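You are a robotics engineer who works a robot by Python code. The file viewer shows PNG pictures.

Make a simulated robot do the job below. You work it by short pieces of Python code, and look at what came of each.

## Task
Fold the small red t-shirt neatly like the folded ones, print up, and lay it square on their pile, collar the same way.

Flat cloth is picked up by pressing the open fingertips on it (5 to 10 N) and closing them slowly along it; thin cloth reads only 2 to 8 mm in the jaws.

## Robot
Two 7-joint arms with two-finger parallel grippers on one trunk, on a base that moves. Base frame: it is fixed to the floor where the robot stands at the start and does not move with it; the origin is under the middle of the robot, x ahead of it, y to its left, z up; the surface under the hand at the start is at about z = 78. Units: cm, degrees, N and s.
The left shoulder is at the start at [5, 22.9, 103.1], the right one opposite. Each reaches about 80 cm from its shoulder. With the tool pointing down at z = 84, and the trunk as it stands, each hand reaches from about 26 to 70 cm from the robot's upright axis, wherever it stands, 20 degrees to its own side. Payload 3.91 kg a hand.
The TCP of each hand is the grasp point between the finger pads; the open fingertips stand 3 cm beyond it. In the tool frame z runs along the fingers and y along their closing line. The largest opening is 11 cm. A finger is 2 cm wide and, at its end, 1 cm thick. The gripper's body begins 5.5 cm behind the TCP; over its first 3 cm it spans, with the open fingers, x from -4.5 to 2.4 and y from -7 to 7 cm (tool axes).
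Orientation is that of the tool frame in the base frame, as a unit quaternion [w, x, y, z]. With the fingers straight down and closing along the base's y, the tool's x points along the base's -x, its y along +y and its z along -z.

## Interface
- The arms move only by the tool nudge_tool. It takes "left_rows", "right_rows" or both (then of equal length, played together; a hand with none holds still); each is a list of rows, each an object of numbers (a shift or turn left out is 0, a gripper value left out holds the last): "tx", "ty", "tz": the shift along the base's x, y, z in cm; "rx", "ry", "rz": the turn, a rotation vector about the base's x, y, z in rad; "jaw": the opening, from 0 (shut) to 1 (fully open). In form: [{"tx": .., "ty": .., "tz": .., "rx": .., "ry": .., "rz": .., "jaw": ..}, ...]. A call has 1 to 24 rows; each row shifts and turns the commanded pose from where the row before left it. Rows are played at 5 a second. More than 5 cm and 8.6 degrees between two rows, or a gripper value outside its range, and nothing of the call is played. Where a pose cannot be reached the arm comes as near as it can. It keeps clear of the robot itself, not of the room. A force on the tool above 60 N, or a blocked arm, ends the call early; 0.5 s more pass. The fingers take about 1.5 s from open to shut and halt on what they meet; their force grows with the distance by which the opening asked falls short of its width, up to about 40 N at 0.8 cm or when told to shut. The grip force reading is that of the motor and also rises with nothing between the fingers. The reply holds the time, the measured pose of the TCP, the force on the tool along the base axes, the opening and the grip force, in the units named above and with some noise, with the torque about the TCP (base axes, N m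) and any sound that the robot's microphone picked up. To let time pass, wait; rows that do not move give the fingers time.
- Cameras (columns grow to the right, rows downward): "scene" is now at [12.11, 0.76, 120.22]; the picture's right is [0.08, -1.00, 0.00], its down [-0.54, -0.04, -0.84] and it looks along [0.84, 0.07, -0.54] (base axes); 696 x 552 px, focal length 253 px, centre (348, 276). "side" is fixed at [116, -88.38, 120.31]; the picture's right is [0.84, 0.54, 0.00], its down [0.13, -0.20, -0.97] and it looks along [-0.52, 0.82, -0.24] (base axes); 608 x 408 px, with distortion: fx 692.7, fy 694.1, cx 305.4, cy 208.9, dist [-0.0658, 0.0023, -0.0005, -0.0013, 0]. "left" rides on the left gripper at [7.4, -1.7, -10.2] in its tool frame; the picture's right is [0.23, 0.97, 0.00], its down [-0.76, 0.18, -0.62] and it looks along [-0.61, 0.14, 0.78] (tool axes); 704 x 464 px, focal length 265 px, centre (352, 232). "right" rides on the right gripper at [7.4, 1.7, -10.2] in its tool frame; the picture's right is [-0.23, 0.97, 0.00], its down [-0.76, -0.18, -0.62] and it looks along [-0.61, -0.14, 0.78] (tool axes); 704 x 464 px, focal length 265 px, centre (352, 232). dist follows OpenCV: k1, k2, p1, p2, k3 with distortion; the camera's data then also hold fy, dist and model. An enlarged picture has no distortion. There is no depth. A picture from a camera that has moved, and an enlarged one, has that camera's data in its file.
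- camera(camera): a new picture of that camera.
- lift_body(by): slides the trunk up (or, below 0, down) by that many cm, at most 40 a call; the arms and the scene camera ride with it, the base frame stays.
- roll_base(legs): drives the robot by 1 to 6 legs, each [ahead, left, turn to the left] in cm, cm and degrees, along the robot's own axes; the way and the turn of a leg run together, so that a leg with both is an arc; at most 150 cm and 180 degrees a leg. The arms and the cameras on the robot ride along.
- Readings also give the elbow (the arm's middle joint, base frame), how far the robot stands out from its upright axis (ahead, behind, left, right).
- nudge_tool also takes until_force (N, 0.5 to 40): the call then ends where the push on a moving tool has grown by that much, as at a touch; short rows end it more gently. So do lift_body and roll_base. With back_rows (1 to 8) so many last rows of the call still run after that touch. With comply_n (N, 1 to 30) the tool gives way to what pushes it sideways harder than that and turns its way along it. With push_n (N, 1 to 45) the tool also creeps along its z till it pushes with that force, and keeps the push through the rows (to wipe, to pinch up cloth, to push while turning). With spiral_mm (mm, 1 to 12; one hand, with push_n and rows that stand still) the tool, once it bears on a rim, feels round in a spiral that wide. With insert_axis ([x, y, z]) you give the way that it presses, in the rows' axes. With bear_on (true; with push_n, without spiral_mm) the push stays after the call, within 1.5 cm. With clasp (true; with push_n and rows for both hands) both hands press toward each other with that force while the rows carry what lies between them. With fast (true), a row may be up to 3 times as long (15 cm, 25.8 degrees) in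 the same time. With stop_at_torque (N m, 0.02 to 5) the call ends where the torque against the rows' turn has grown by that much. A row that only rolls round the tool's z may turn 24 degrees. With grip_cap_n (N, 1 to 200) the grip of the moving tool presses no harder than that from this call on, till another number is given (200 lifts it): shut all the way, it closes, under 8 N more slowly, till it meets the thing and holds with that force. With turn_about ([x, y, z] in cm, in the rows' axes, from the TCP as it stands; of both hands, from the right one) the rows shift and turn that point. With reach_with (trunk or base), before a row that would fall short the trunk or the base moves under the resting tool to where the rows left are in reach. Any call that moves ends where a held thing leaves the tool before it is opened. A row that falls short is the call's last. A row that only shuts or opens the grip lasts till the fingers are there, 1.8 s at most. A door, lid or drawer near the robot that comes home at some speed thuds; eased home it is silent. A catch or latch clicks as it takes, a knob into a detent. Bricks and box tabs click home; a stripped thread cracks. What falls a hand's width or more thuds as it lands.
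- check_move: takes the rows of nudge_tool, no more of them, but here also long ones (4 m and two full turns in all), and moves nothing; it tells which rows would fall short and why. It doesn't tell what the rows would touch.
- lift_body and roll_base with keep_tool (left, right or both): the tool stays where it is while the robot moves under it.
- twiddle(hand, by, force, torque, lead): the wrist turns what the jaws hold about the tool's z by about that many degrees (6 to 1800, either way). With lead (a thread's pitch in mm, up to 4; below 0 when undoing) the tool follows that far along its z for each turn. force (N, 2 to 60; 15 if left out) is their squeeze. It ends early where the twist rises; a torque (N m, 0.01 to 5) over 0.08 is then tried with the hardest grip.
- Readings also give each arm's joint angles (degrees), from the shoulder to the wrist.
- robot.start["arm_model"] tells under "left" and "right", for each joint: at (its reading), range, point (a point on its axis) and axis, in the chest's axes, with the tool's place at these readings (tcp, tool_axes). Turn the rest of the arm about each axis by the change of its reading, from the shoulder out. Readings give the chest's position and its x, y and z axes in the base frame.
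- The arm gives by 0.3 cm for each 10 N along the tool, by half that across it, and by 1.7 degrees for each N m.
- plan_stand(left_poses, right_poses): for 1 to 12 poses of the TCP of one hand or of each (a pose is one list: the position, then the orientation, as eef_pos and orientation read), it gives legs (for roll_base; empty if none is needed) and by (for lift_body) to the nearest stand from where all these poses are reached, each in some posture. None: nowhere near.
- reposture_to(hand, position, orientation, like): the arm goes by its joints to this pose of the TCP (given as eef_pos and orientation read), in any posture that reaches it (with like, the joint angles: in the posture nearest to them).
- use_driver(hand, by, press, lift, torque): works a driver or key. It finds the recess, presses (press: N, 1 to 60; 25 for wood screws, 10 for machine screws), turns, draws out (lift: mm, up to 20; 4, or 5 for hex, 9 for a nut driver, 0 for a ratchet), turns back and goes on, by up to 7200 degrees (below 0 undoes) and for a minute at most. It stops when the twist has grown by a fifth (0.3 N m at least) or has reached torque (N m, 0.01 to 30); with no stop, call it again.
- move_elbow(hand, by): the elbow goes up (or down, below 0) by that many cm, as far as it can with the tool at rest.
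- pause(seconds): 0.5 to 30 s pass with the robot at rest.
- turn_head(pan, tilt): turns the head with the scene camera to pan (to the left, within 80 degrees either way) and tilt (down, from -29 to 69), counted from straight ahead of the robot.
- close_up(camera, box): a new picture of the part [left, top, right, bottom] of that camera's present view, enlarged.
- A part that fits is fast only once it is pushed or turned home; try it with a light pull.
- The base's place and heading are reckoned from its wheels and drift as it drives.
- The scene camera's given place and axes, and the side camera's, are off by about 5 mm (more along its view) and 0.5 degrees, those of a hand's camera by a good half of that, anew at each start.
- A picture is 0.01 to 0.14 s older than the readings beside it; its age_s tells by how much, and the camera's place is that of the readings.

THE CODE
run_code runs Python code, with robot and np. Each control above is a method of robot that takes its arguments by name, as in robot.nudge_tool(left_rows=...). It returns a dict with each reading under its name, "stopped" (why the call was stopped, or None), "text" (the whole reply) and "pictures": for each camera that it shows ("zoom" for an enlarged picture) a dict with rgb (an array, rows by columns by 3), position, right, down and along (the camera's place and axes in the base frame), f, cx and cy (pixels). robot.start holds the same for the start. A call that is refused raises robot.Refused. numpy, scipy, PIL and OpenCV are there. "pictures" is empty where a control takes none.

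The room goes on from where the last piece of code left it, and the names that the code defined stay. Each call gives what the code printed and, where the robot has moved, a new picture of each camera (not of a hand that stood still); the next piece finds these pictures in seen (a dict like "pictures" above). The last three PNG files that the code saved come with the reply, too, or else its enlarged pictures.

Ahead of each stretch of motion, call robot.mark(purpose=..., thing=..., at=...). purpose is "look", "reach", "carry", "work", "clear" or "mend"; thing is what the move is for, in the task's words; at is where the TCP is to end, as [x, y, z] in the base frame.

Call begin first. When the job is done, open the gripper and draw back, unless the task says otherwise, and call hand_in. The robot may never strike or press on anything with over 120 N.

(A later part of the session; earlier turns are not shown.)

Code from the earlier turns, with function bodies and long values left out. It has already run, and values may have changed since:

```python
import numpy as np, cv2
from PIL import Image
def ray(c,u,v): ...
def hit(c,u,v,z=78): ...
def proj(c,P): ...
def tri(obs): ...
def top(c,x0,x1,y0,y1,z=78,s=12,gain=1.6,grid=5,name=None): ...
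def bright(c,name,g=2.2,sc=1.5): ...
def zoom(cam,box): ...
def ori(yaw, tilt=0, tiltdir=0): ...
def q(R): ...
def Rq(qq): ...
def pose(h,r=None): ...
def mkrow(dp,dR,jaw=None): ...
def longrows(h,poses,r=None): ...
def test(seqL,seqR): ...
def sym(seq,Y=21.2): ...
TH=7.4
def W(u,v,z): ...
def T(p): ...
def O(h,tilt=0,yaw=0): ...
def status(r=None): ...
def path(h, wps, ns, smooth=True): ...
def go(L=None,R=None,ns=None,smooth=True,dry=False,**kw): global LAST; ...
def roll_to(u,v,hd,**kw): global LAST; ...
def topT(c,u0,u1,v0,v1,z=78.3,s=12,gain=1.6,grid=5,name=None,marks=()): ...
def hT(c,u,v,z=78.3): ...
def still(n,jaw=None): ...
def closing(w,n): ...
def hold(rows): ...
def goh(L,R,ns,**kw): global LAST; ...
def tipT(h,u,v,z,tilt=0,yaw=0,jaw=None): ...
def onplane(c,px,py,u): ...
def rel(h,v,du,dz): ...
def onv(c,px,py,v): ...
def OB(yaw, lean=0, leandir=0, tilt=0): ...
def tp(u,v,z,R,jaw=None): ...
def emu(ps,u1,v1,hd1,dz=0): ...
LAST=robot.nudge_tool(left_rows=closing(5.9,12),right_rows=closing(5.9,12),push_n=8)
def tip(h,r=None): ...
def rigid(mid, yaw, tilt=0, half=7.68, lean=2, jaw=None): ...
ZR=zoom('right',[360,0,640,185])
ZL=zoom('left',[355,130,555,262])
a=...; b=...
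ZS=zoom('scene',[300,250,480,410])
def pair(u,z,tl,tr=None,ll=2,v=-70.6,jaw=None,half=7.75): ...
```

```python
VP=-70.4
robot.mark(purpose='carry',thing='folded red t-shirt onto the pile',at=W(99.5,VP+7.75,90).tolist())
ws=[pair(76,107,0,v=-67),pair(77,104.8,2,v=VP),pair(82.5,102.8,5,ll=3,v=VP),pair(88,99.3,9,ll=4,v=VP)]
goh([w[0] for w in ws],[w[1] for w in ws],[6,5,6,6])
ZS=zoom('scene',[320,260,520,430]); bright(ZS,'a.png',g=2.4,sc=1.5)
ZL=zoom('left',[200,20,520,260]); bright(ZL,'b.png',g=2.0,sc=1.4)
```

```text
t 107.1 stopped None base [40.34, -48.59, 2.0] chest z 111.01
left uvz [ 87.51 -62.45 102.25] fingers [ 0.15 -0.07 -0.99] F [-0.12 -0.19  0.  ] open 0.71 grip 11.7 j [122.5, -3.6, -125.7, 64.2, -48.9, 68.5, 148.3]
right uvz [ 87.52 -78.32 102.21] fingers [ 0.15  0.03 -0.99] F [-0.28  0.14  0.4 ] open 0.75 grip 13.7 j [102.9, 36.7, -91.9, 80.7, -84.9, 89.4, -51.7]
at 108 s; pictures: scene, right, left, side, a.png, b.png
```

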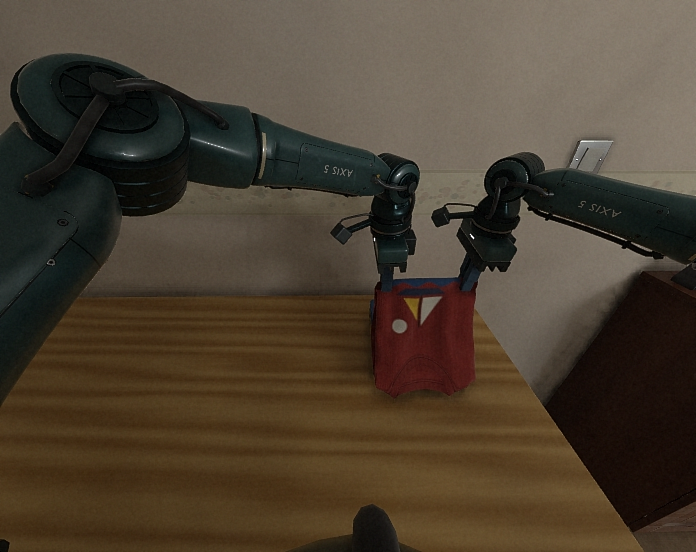

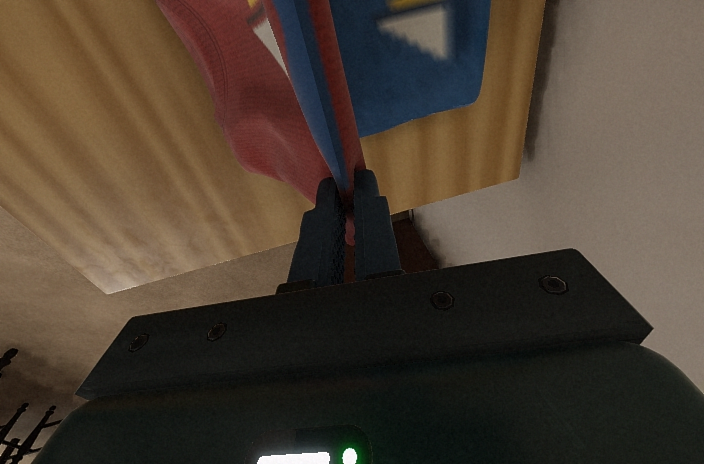

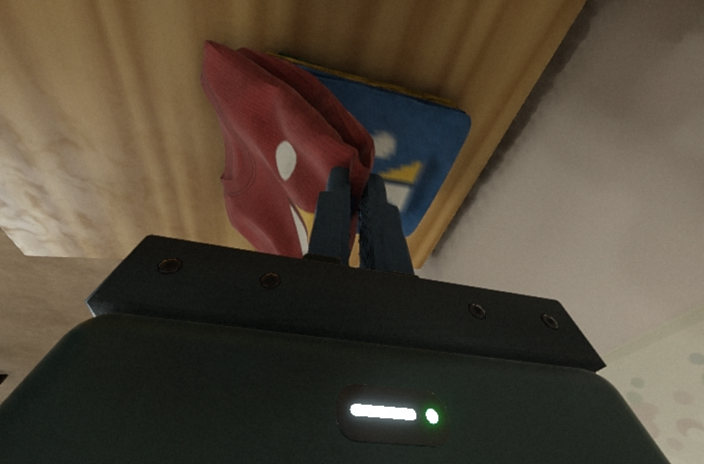

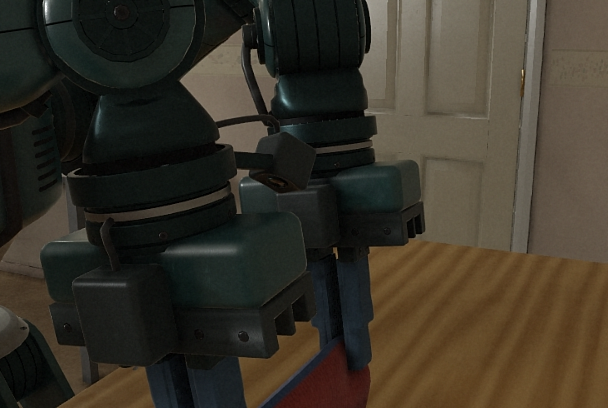

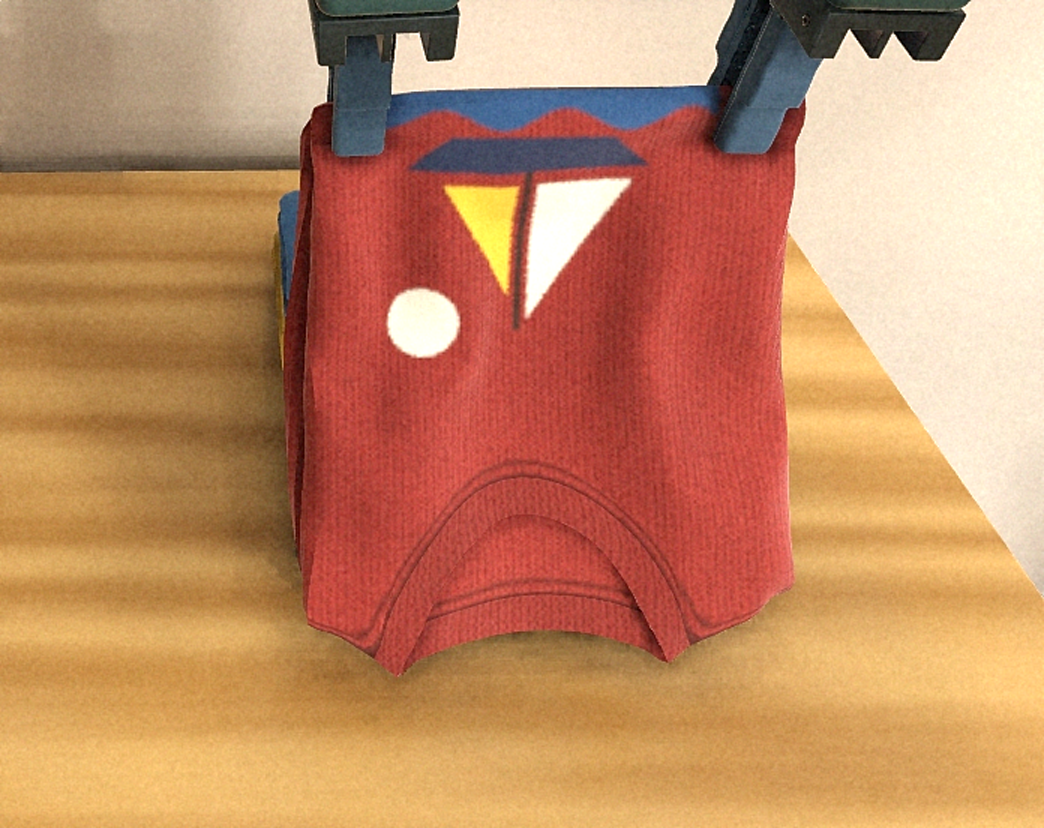

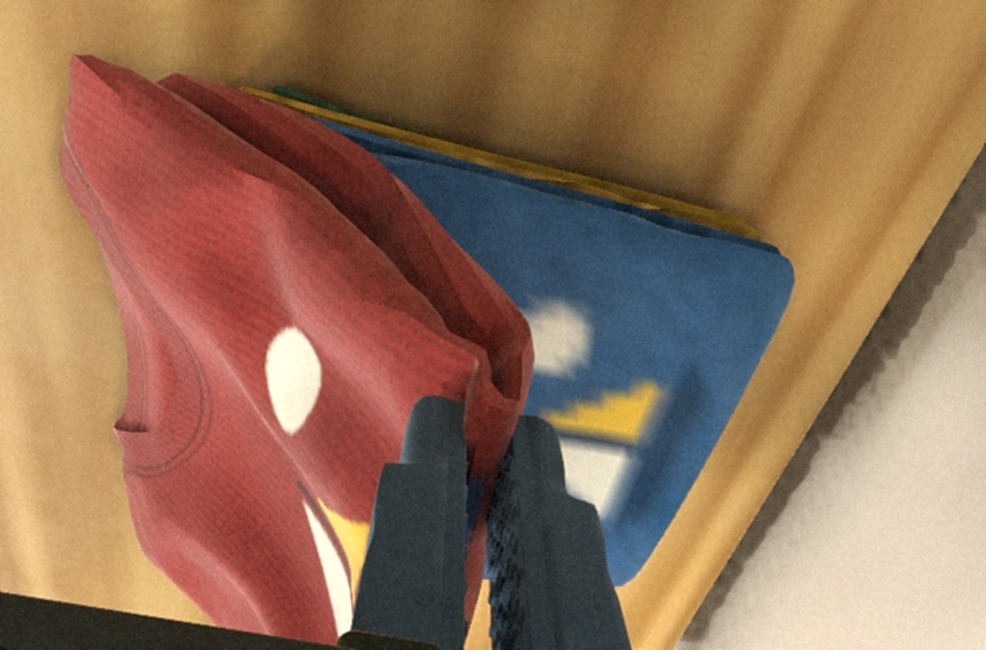

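```python
ws=[pair(94,95.2,14,ll=5,v=VP),pair(99,90.6,19,ll=6,v=VP)]
goh([w[0] for w in ws],[w[1] for w in ws],[7,8])
ZS=zoom('scene',[340,270,510,410]); bright(ZS,'a.png',g=2.4,sc=1.5)
ZL=zoom('left',[100,0,460,260]); bright(ZL,'b.png',g=2.0,sc=1.4)
ZR=zoom('right',[100,0,460,260]); bright(ZR,'c.png',g=2.4,sc=1.4)
```

```text
t 111.0 stopped None base [40.34, -48.59, 2.0] chest z 111.12
left uvz [ 98.08 -62.27  93.38] fingers [ 0.33 -0.11 -0.94] F [-0.45 -0.35  0.  ] open 0.71 grip 11.3 j [102.8, -7.8, -125.1, 41.6, -64.4, 59.5, 140.1]
right uvz [ 98.05 -78.26  93.45] fingers [ 0.33  0.04 -0.94] F [-0.84  0.51  0.6 ] open 0.75 grip 13.8 j [91.9, 25.2, -93.5, 58.0, -94.1, 70.6, -62.2]
at 111 s; pictures: scene, right, left, side, a.png, b.png, c.png
```

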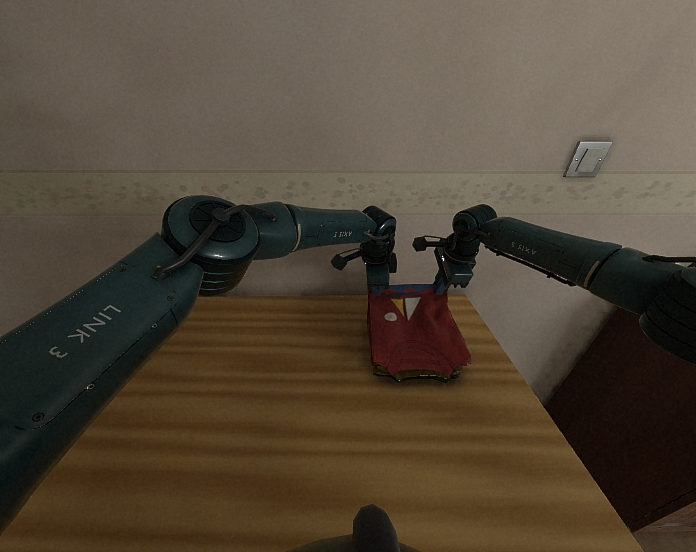

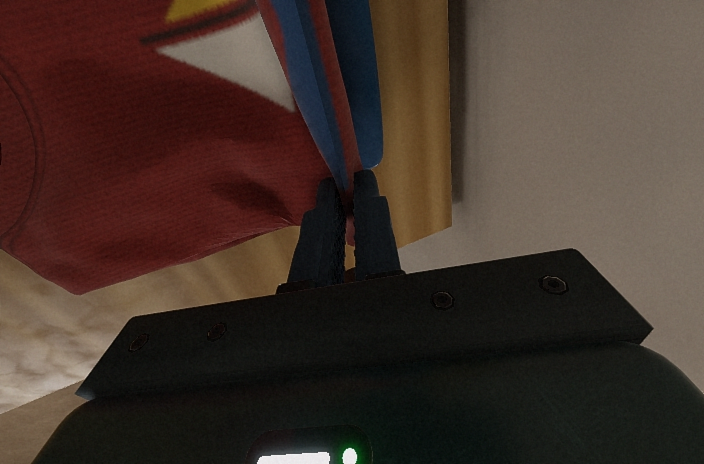

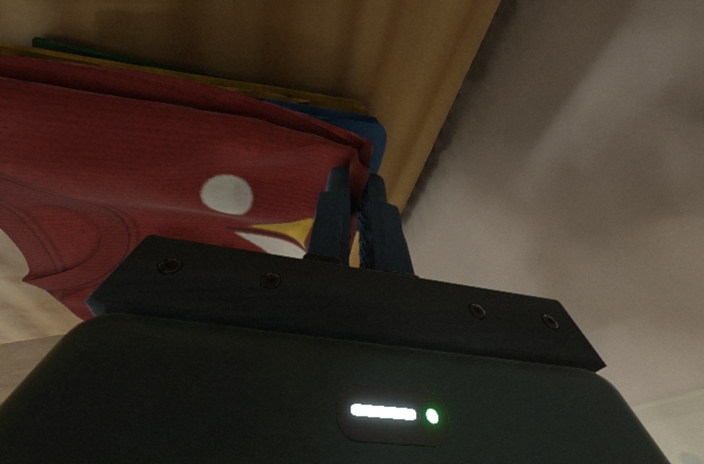

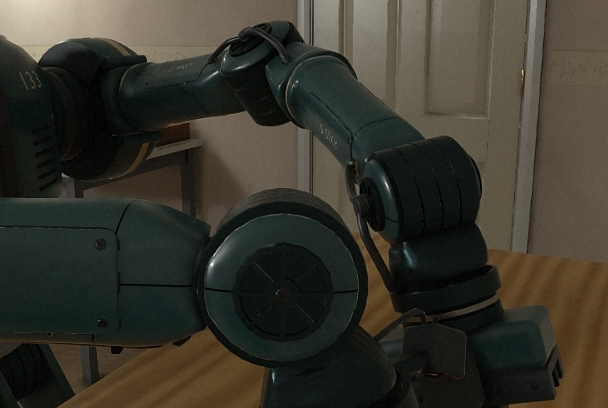

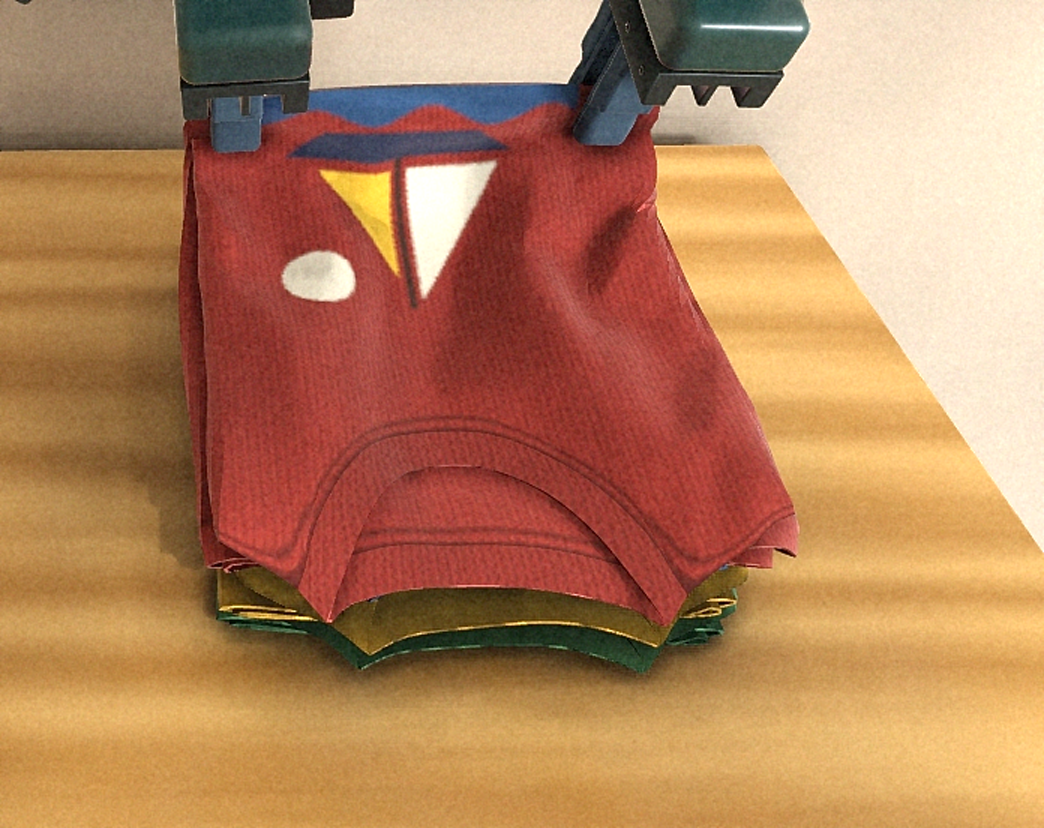

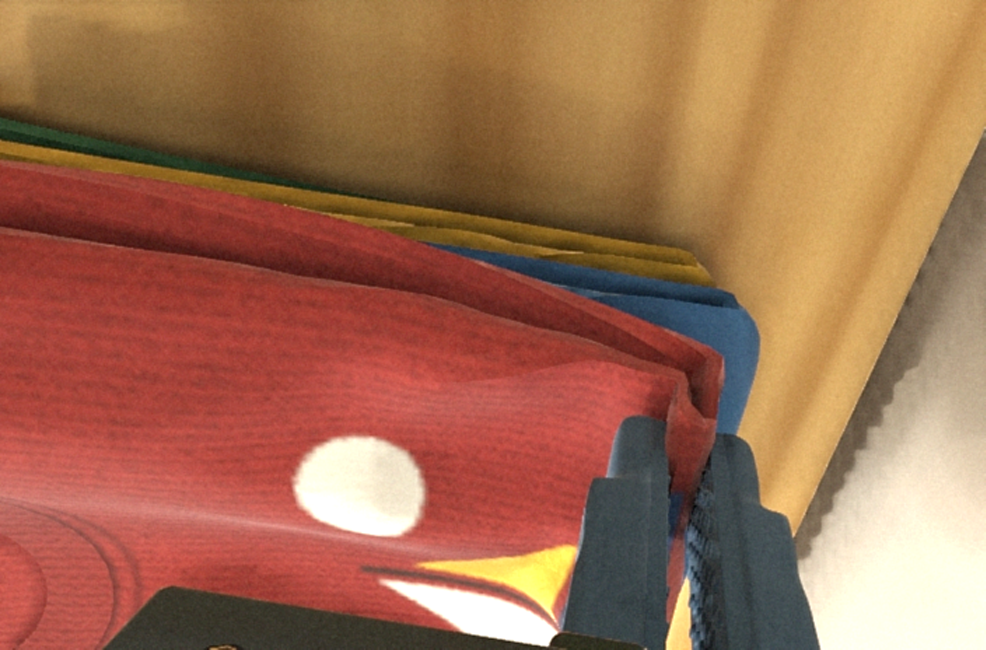

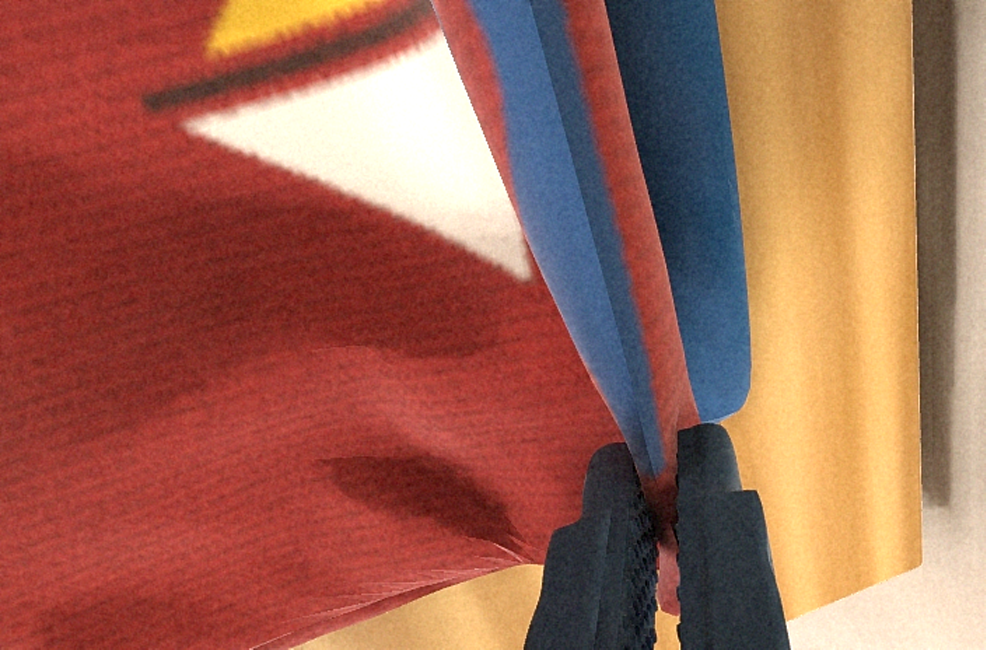

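```python
S7=dict(seen)
print('green tips (scene)',hT(ZS,362/1.5,668/1.5,78.8),hT(ZS,650/1.5,672/1.5,78.8))
print('yellow tips',hT(ZS,368/1.5,654/1.5,80.8),hT(ZS,660/1.5,648/1.5,80.8))
for z in (84,85,86): print('red tips',z,hT(ZS,330/1.5,622/1.5,z),hT(ZS,672/1.5,625/1.5,z),'| left cam',hT(S7['left'],22,280,z),'| sh R cam',hT(S7['right'],77,294,z))
print('red hem L',hT(ZS,208/1.5,567/1.5,84.2),'red R',hT(ZS,798/1.5,555/1.5,84.5),'yel L',hT(ZS,218/1.5,610/1.5,81),'yel R',hT(ZS,735/1.5,610/1.5,81))
print('sun',T(tri([(ZS,319/1.5,276/1.5),(ZL,360/1.4,486/1.4)])[0]),'mast',T(tri([(ZR,145/1.4,102/1.4),(ZL,362/1.4,570/1.4)])[0]),T(tri([(ZS,415/1.5,307/1.5),(ZL,362/1.4,570/1.4)])[0]))
```

```text
green tips (scene) [ 79.41 -65.15  78.8 ] [ 79.05 -75.69  78.8 ]
yellow tips [ 78.6  -65.01  80.8 ] [ 78.65 -75.49  80.8 ]
red tips 84 [ 77.65 -63.18  84.  ] [ 77.32 -74.73  84.  ] | left cam [ 77.28 -76.1   84.  ] | sh R cam [ 78.44 -81.45  84.  ]
red tips 85 [ 76.93 -62.97  85.  ] [ 76.61 -74.25  85.  ] | left cam [ 78.19 -74.83  85.  ] | sh R cam [ 79.33 -80.93  85.  ]
red tips 86 [ 76.22 -62.75  86.  ] [ 75.9  -73.78  86.  ] | left cam [ 79.1  -73.57  86.  ] | sh R cam [ 80.23 -80.41  86.  ]
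red hem L [ 79.78 -59.24  84.2 ] red R [ 79.67 -79.91  84.5 ] yel L [ 80.37 -59.83  81.  ] yel R [ 80.01 -78.68  81.  ]
sun [ 92.28 -65.24  86.77] mast [ 92.13 -69.12  86.54] [ 91.9  -69.34  85.53]
at 111 s; pictures: none, as the robot has not moved
```

```python
VP=-70.7
ws=[pair(101,89.4,21,ll=7.5,v=VP),pair(102.2,87.8,23,ll=9,v=VP)]
goh([w[0] for w in ws],[w[1] for w in ws],[4,4])
ZS=zoom('scene',[340,270,510,410]); bright(ZS,'a.png',g=2.4,sc=1.5)
ZL=zoom('left',[100,0,460,260]); bright(ZL,'b.png',g=2.0,sc=1.4)
```

```text
t 113.2 stopped None base [40.34, -48.59, 2.0] chest z 111.12
left uvz [101.02 -62.56  90.62] fingers [ 0.39 -0.16 -0.91] F [-0.32 -0.16  0.2 ] open 0.71 grip 11.3 j [95.9, -10.6, -124.7, 30.5, -65.4, 55.0, 133.7]
right uvz [101.04 -78.51  90.64] fingers [ 0.39  0.04 -0.92] F [-0.97  0.33  0.6 ] open 0.75 grip 13.8 j [88.4, 20.9, -93.4, 48.8, -95.7, 64.0, -66.3]
at 114 s; pictures: scene, right, left, side, a.png, b.png
```

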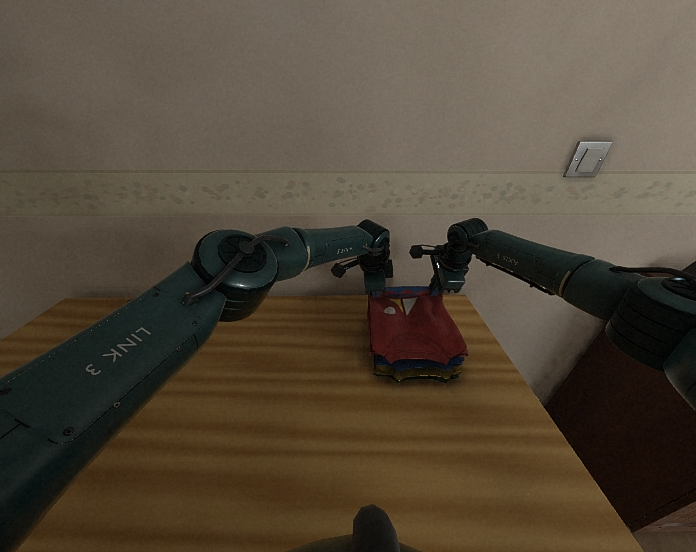

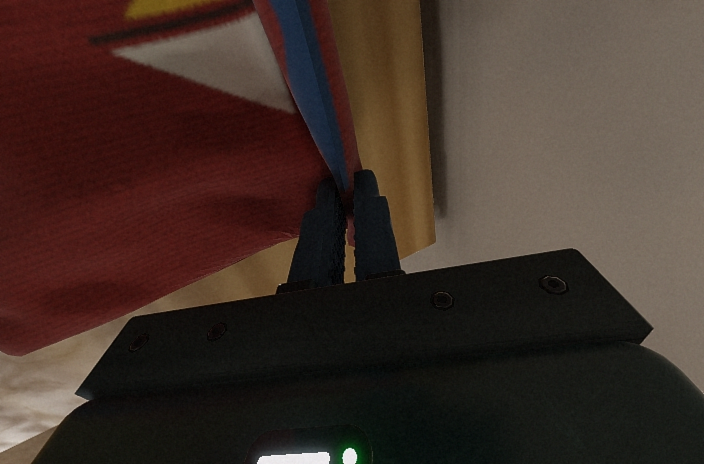

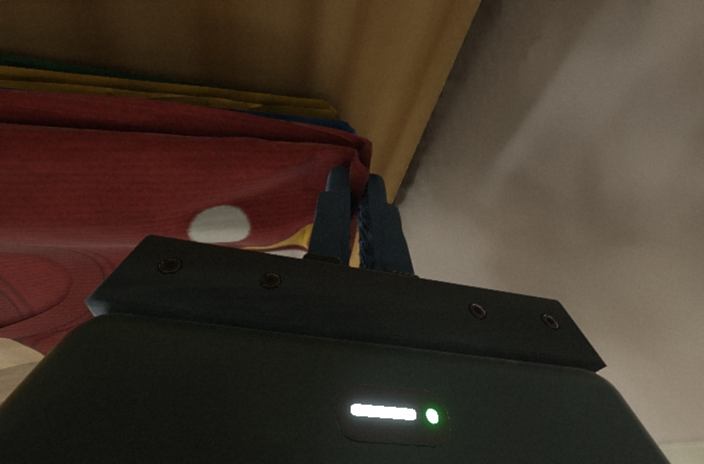

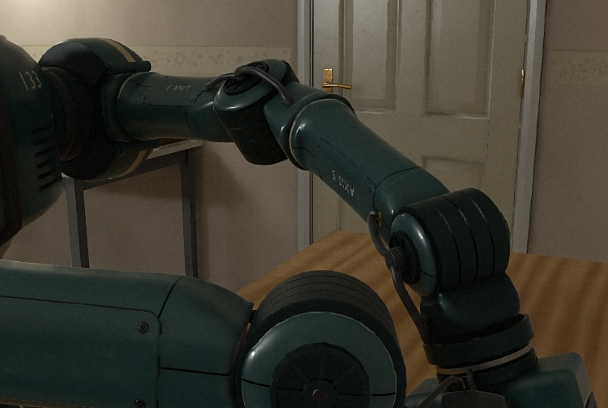

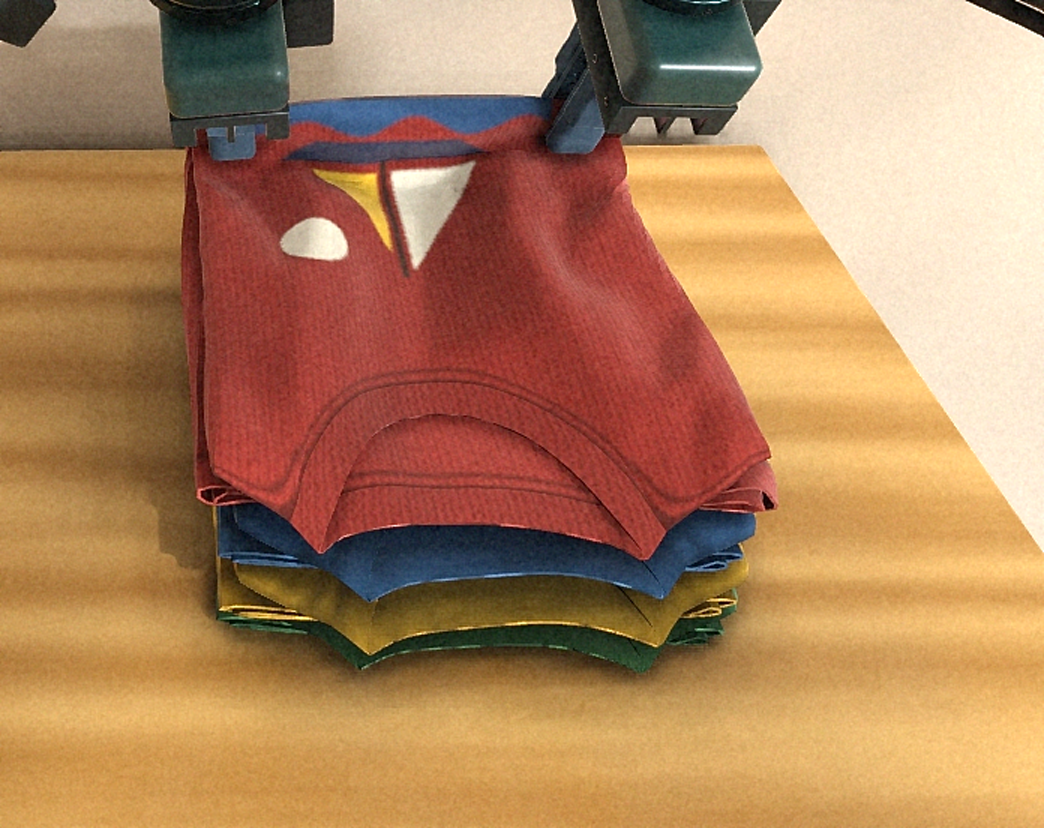

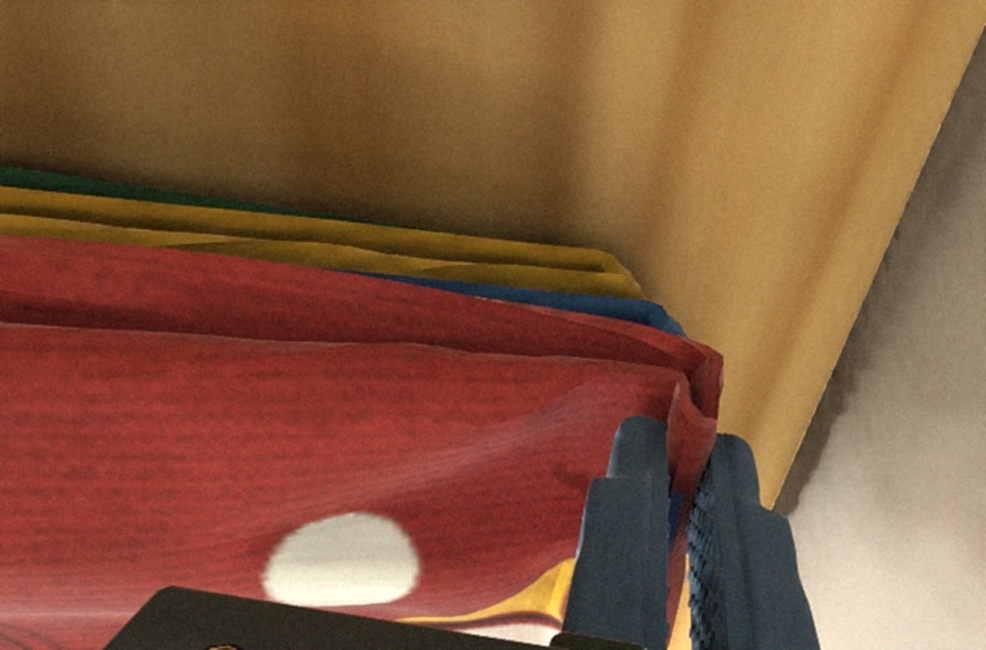

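```python
robot.mark(purpose='clear',thing='folded red t-shirt on the pile',at=W(100,VP+8.5,97).tolist())
ws=[pair(103.2,88.3,25,ll=9,v=VP,jaw=4.2),pair(103.2,90.5,26,ll=9,v=VP,jaw=5.0),pair(102,94.5,26,ll=9,v=VP,jaw=5.0)]
go([w[0] for w in ws],[w[1] for w in ws],[6,4,4])
ZS=zoom('scene',[340,270,510,410]); bright(ZS,'a.png',g=2.4,sc=1.5)
ZL=zoom('left',[0,0,460,260]); bright(ZL,'b.png',g=2.0,sc=1.4)
```

```text
t 117.1 stopped None base [40.34, -48.59, 2.0] chest z 111.18
left uvz [100.66 -62.49  97.1 ] fingers [ 0.43 -0.15 -0.89] F [-0.11 -0.09  0.3 ] open 5.03 grip 0.1 j [103.6, -7.0, -120.9, 39.2, -69.4, 57.4, 138.5]
right uvz [100.68 -78.56  97.09] fingers [ 0.44  0.04 -0.9 ] F [-0.68  0.19  0.5 ] open 4.96 grip 0.0 j [94.1, 24.1, -92.2, 55.1, -96.2, 67.3, -63.4]
at 117 s; pictures: scene, right, left, side, a.png, b.png
```

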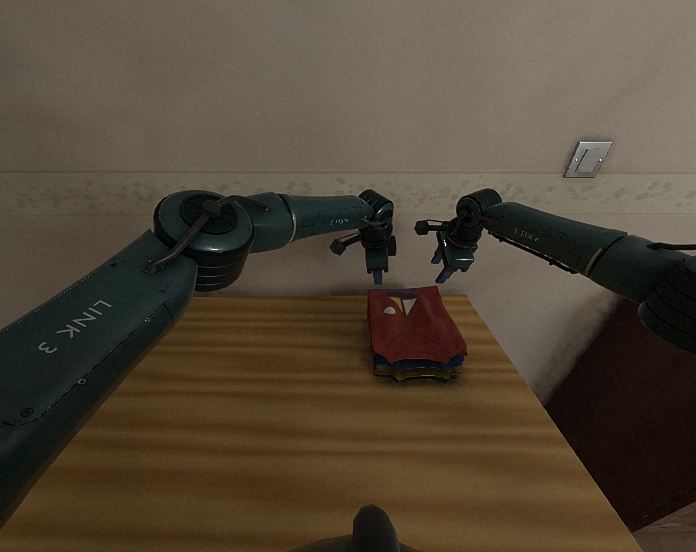

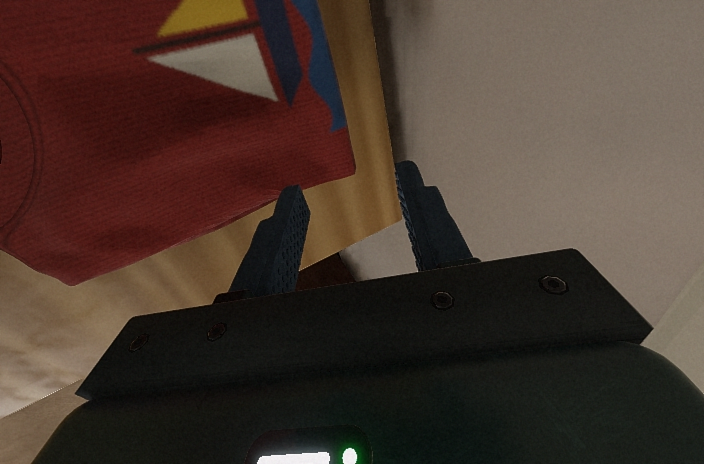

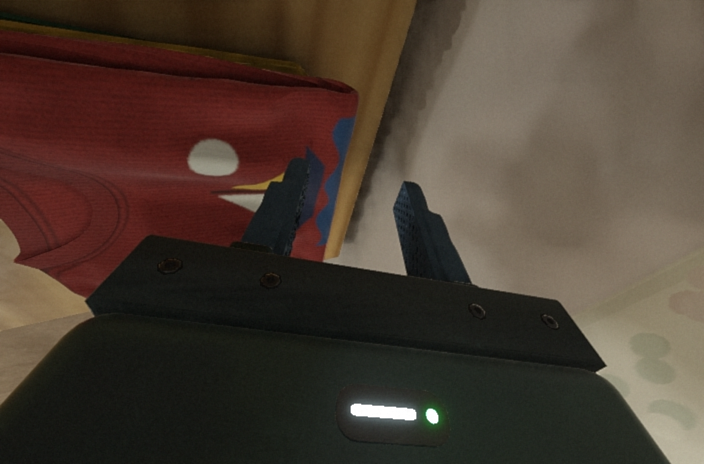

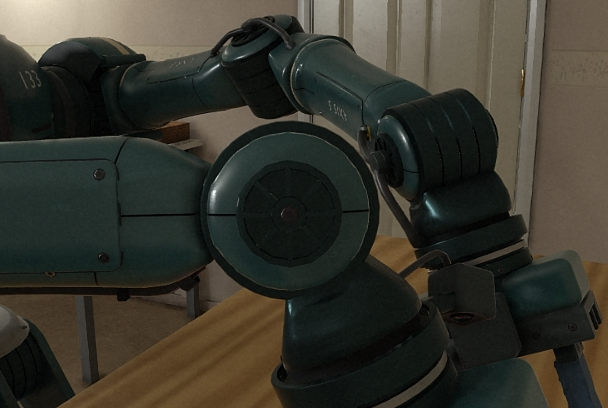

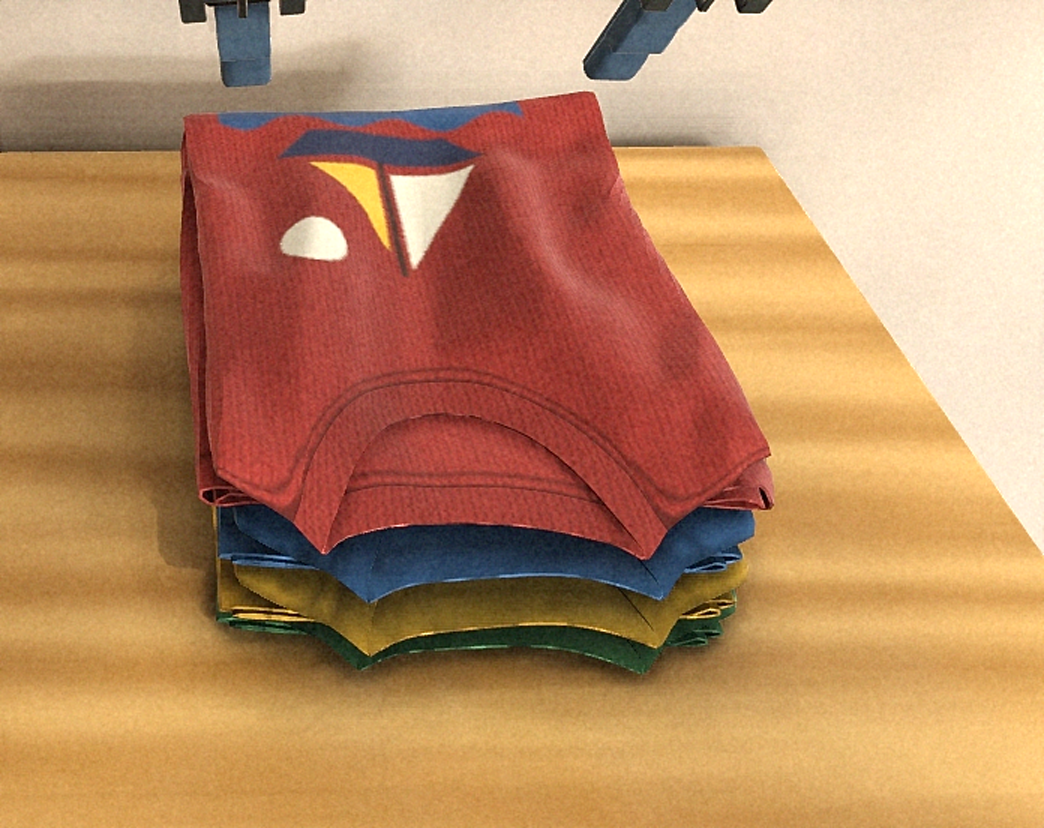

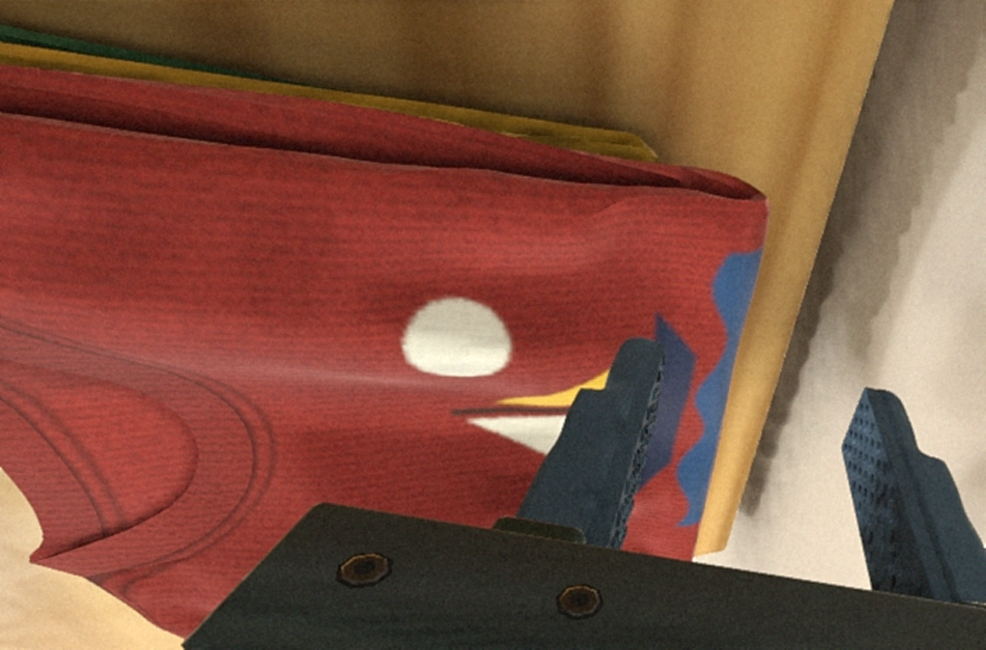

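```python
S8=dict(seen)
ZR=zoom('right',[0,0,440,300]); bright(ZR,'b.png',g=2.4,sc=1.4)
def tt(*o):
    X,e=tri(list(o)); return T(X),np.round(e,2)
s=lambda a,b:(ZS,a/1.5,b/1.5); l=lambda a,b:(ZL,a/1.4,b/1.4); r_=lambda a,b:(S8['right'],a,b)
print('far right',tt(s(595,92),r_(356,172)))
print('far left',tt(s(186,115),l(767,200)))
print('water R',tt(s(522,108),r_(338,131),l(688,525)), tt(r_(338,131),l(688,525)))
print('water L',tt(s(220,120),l(745,251)))
print('mast',tt(r_(133,50),l(452,412)),tt(s(408,277),r_(133,50),l(452,412)))
print('sail R',tt(s(473,165),r_(277,101)))
print('sun',tt(s(314,239),l(457,338)))
print('shoulder R',tt(s(769,457),r_(73,285)))
print('collar R',tt(s(648,559),l(30,561)))
```

```text
far right (array([105.54, -80.85,  86.24]), array([0.22, 0.22]))
far left (array([106.09, -61.02,  84.93]), array([0.39, 0.39]))
water R (array([104.56, -77.02,  86.82]), array([0.76, 0.1 , 0.69])) (array([104.44, -76.78,  87.78]), array([0.1, 0.1]))
water L (array([105.39, -62.68,  85.25]), array([0.51, 0.51]))
mast (array([ 94.61, -69.32,  86.07]), array([0.06, 0.06])) (array([ 94.39, -69.44,  85.04]), array([0.52, 0.22, 0.62]))
sail R (array([101.28, -73.86,  85.07]), array([0.12, 0.12]))
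sun (array([ 95.16, -65.51,  86.28]), array([0.4, 0.4]))
shoulder R (array([ 83.07, -80.35,  85.84]), array([0.38, 0.38]))
collar R (array([ 80.16, -75.25,  84.43]), array([0.58, 0.58]))
at 117 s; pictures: b.png
```

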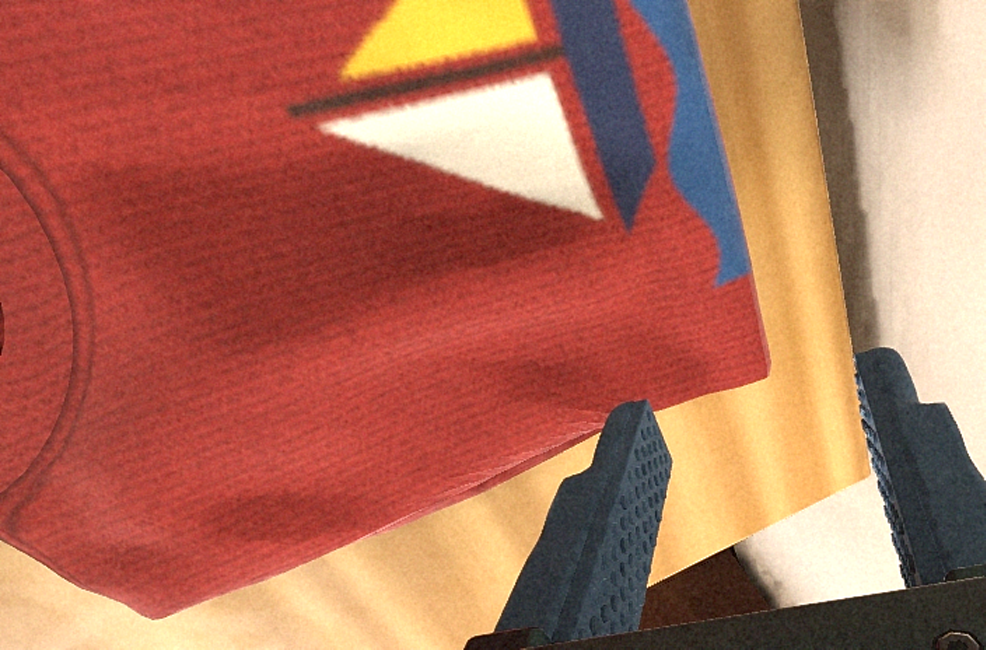

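```python
robot.mark(purpose='clear',thing='folded red t-shirt on the pile',at=W(74,-46,108).tolist())
go([tp(90,-57,102,OB(270,5,270,15),8),tp(74,-46,105,OB(265),11)],[tp(90,-78,102,OB(270,0,90,15),8),tp(73,-75,105,OB(265),11)],[6,7])
ZS=zoom('scene',[340,270,510,410]); bright(ZS,'a.png',g=2.4,sc=1.5)
cl=robot.camera(camera='left')['pictures']['left']
uv=proj(cl,W(92,-70,84)); print(uv)
ZL=zoom('left',[int(uv[0]-110),int(uv[1]-80),int(uv[0]+110),int(uv[1]+65)]); bright(ZL,'b.png',g=2.0,sc=1.4)
```

```text
t 120.2 stopped None base [40.34, -48.59, 2.0] chest z 111.11
left uvz [ 73.99 -45.98 108.04] fingers [ 0.01 -0.   -1.  ] F [ 0.19 -0.12  0.2 ] open 10.98 grip 0.1 j [136.9, 31.1, -116.5, 107.6, -52.6, 80.5, 154.9]
right uvz [ 72.91 -75.03 108.02] fingers [ 0. -0. -1.] F [-0.3   0.04  0.1 ] open 11.02 grip 0.0 j [112.7, 44.6, -88.5, 106.7, -69.5, 101.9, -26.8]
[429.28 259.09]
at 120 s; pictures: scene, right, left, side, a.png, b.png
```

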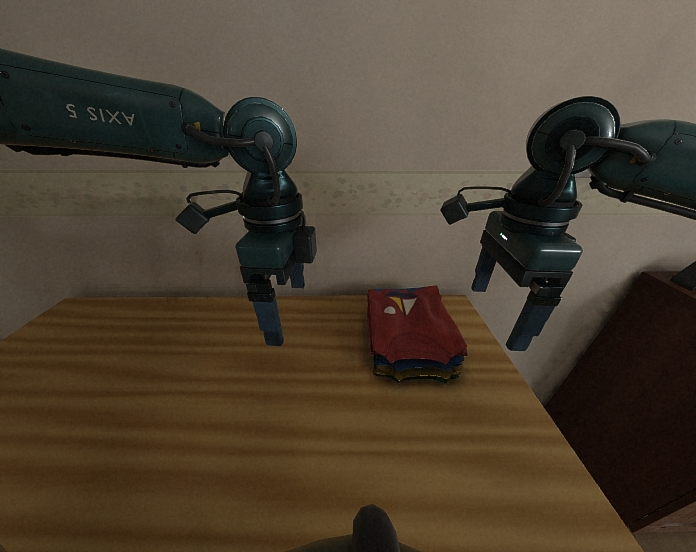

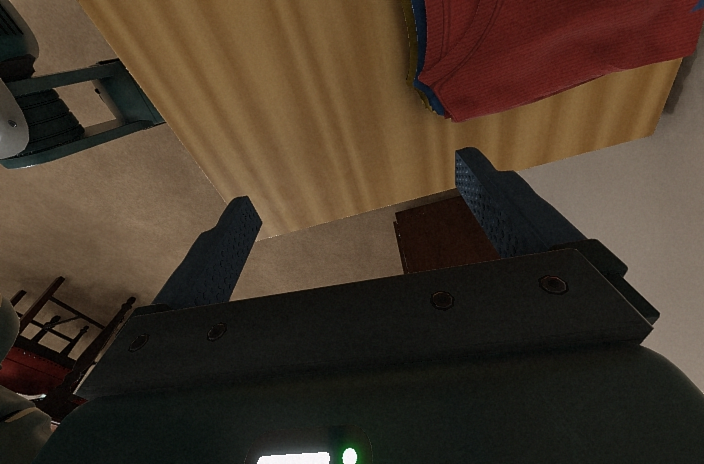

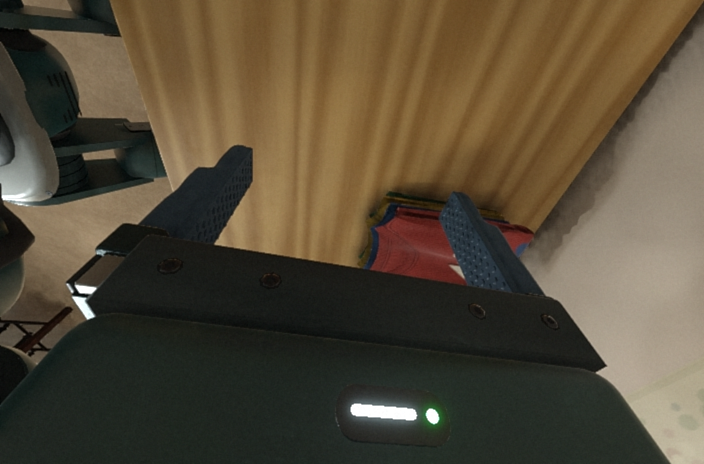

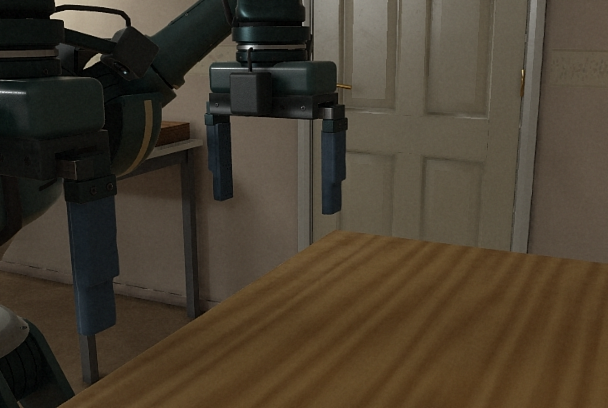

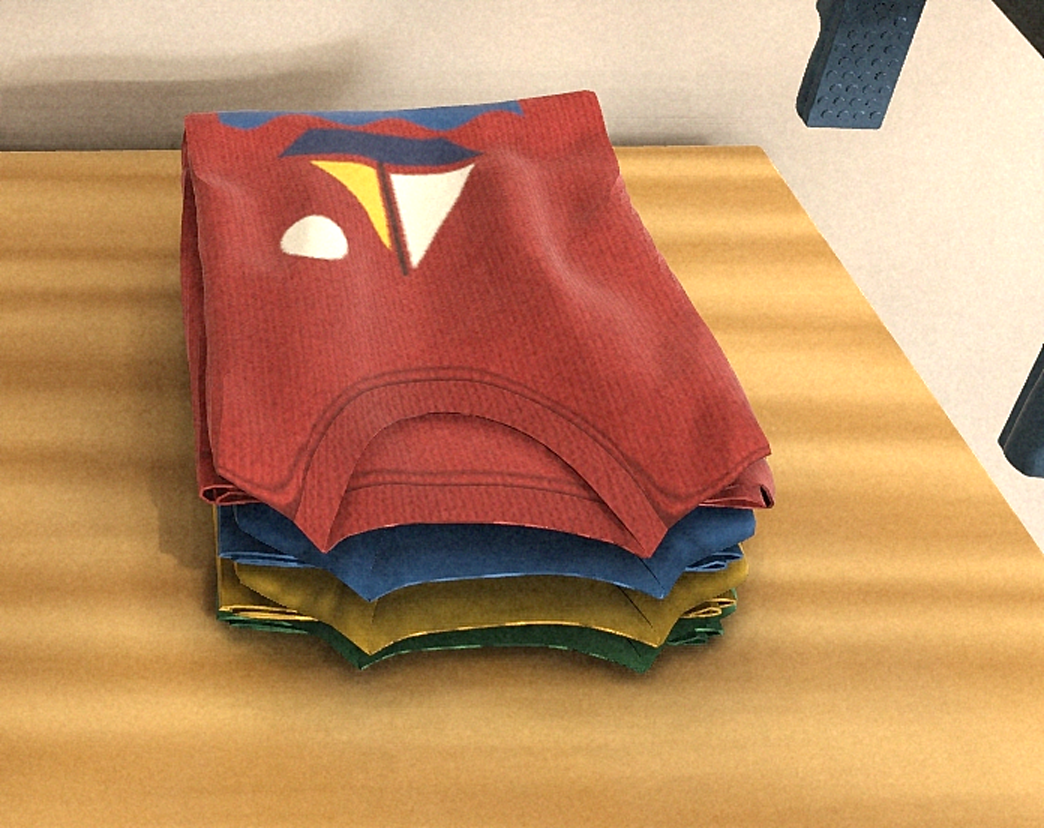

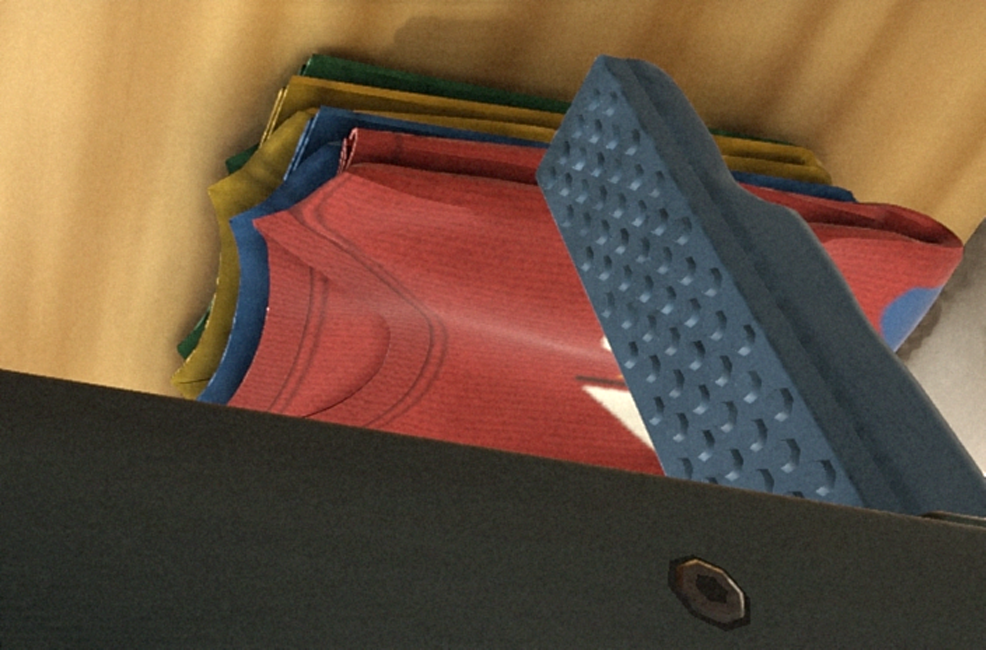

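```python
l=lambda a,b:(ZL,a/1.4,b/1.4)
print('red far left',tt(l(961,243),(S8['left'],358,93)))
print('red water L',tt(l(935,289),(S8['left'],347,119)))
for n,(a,b) in dict(redFL=(961,243),blueFL=(852,195),yelFL=(818,158),redHem=(354,130),blueHem=(320,108),yelHem=(290,77)).items(): print(n,onv(ZL,a/1.4,b/1.4,-60.3))
for n,(a,b),v in (('red tip',(254,222),-64.0),('blue tip',(231,221),-65.0),('yel tip',(208,190),-65.0)): print(n,onv(ZL,a/1.4,b/1.4,v))
```

```text
red far left (array([106.3 , -61.21,  85.06]), array([0.16, 0.16]))
red water L (array([105.  , -62.39,  86.64]), array([0.29, 0.29]))
redFL [105.23 -60.3   86.2 ]
blueFL [102.28 -60.3   83.92]
yelFL [102.07 -60.3   81.62]
redHem [ 83.75 -60.3   83.48]
blueHem [ 82.67 -60.3   82.28]
yelHem [ 81.78 -60.3   80.36]
red tip [ 80.83 -64.    84.54]
blue tip [ 80.26 -65.    83.31]
yel tip [ 79.48 -65.    81.51]
at 120 s; pictures: none, as the robot has not moved
```

Request:
hand_in()

```text
Handed in.
```

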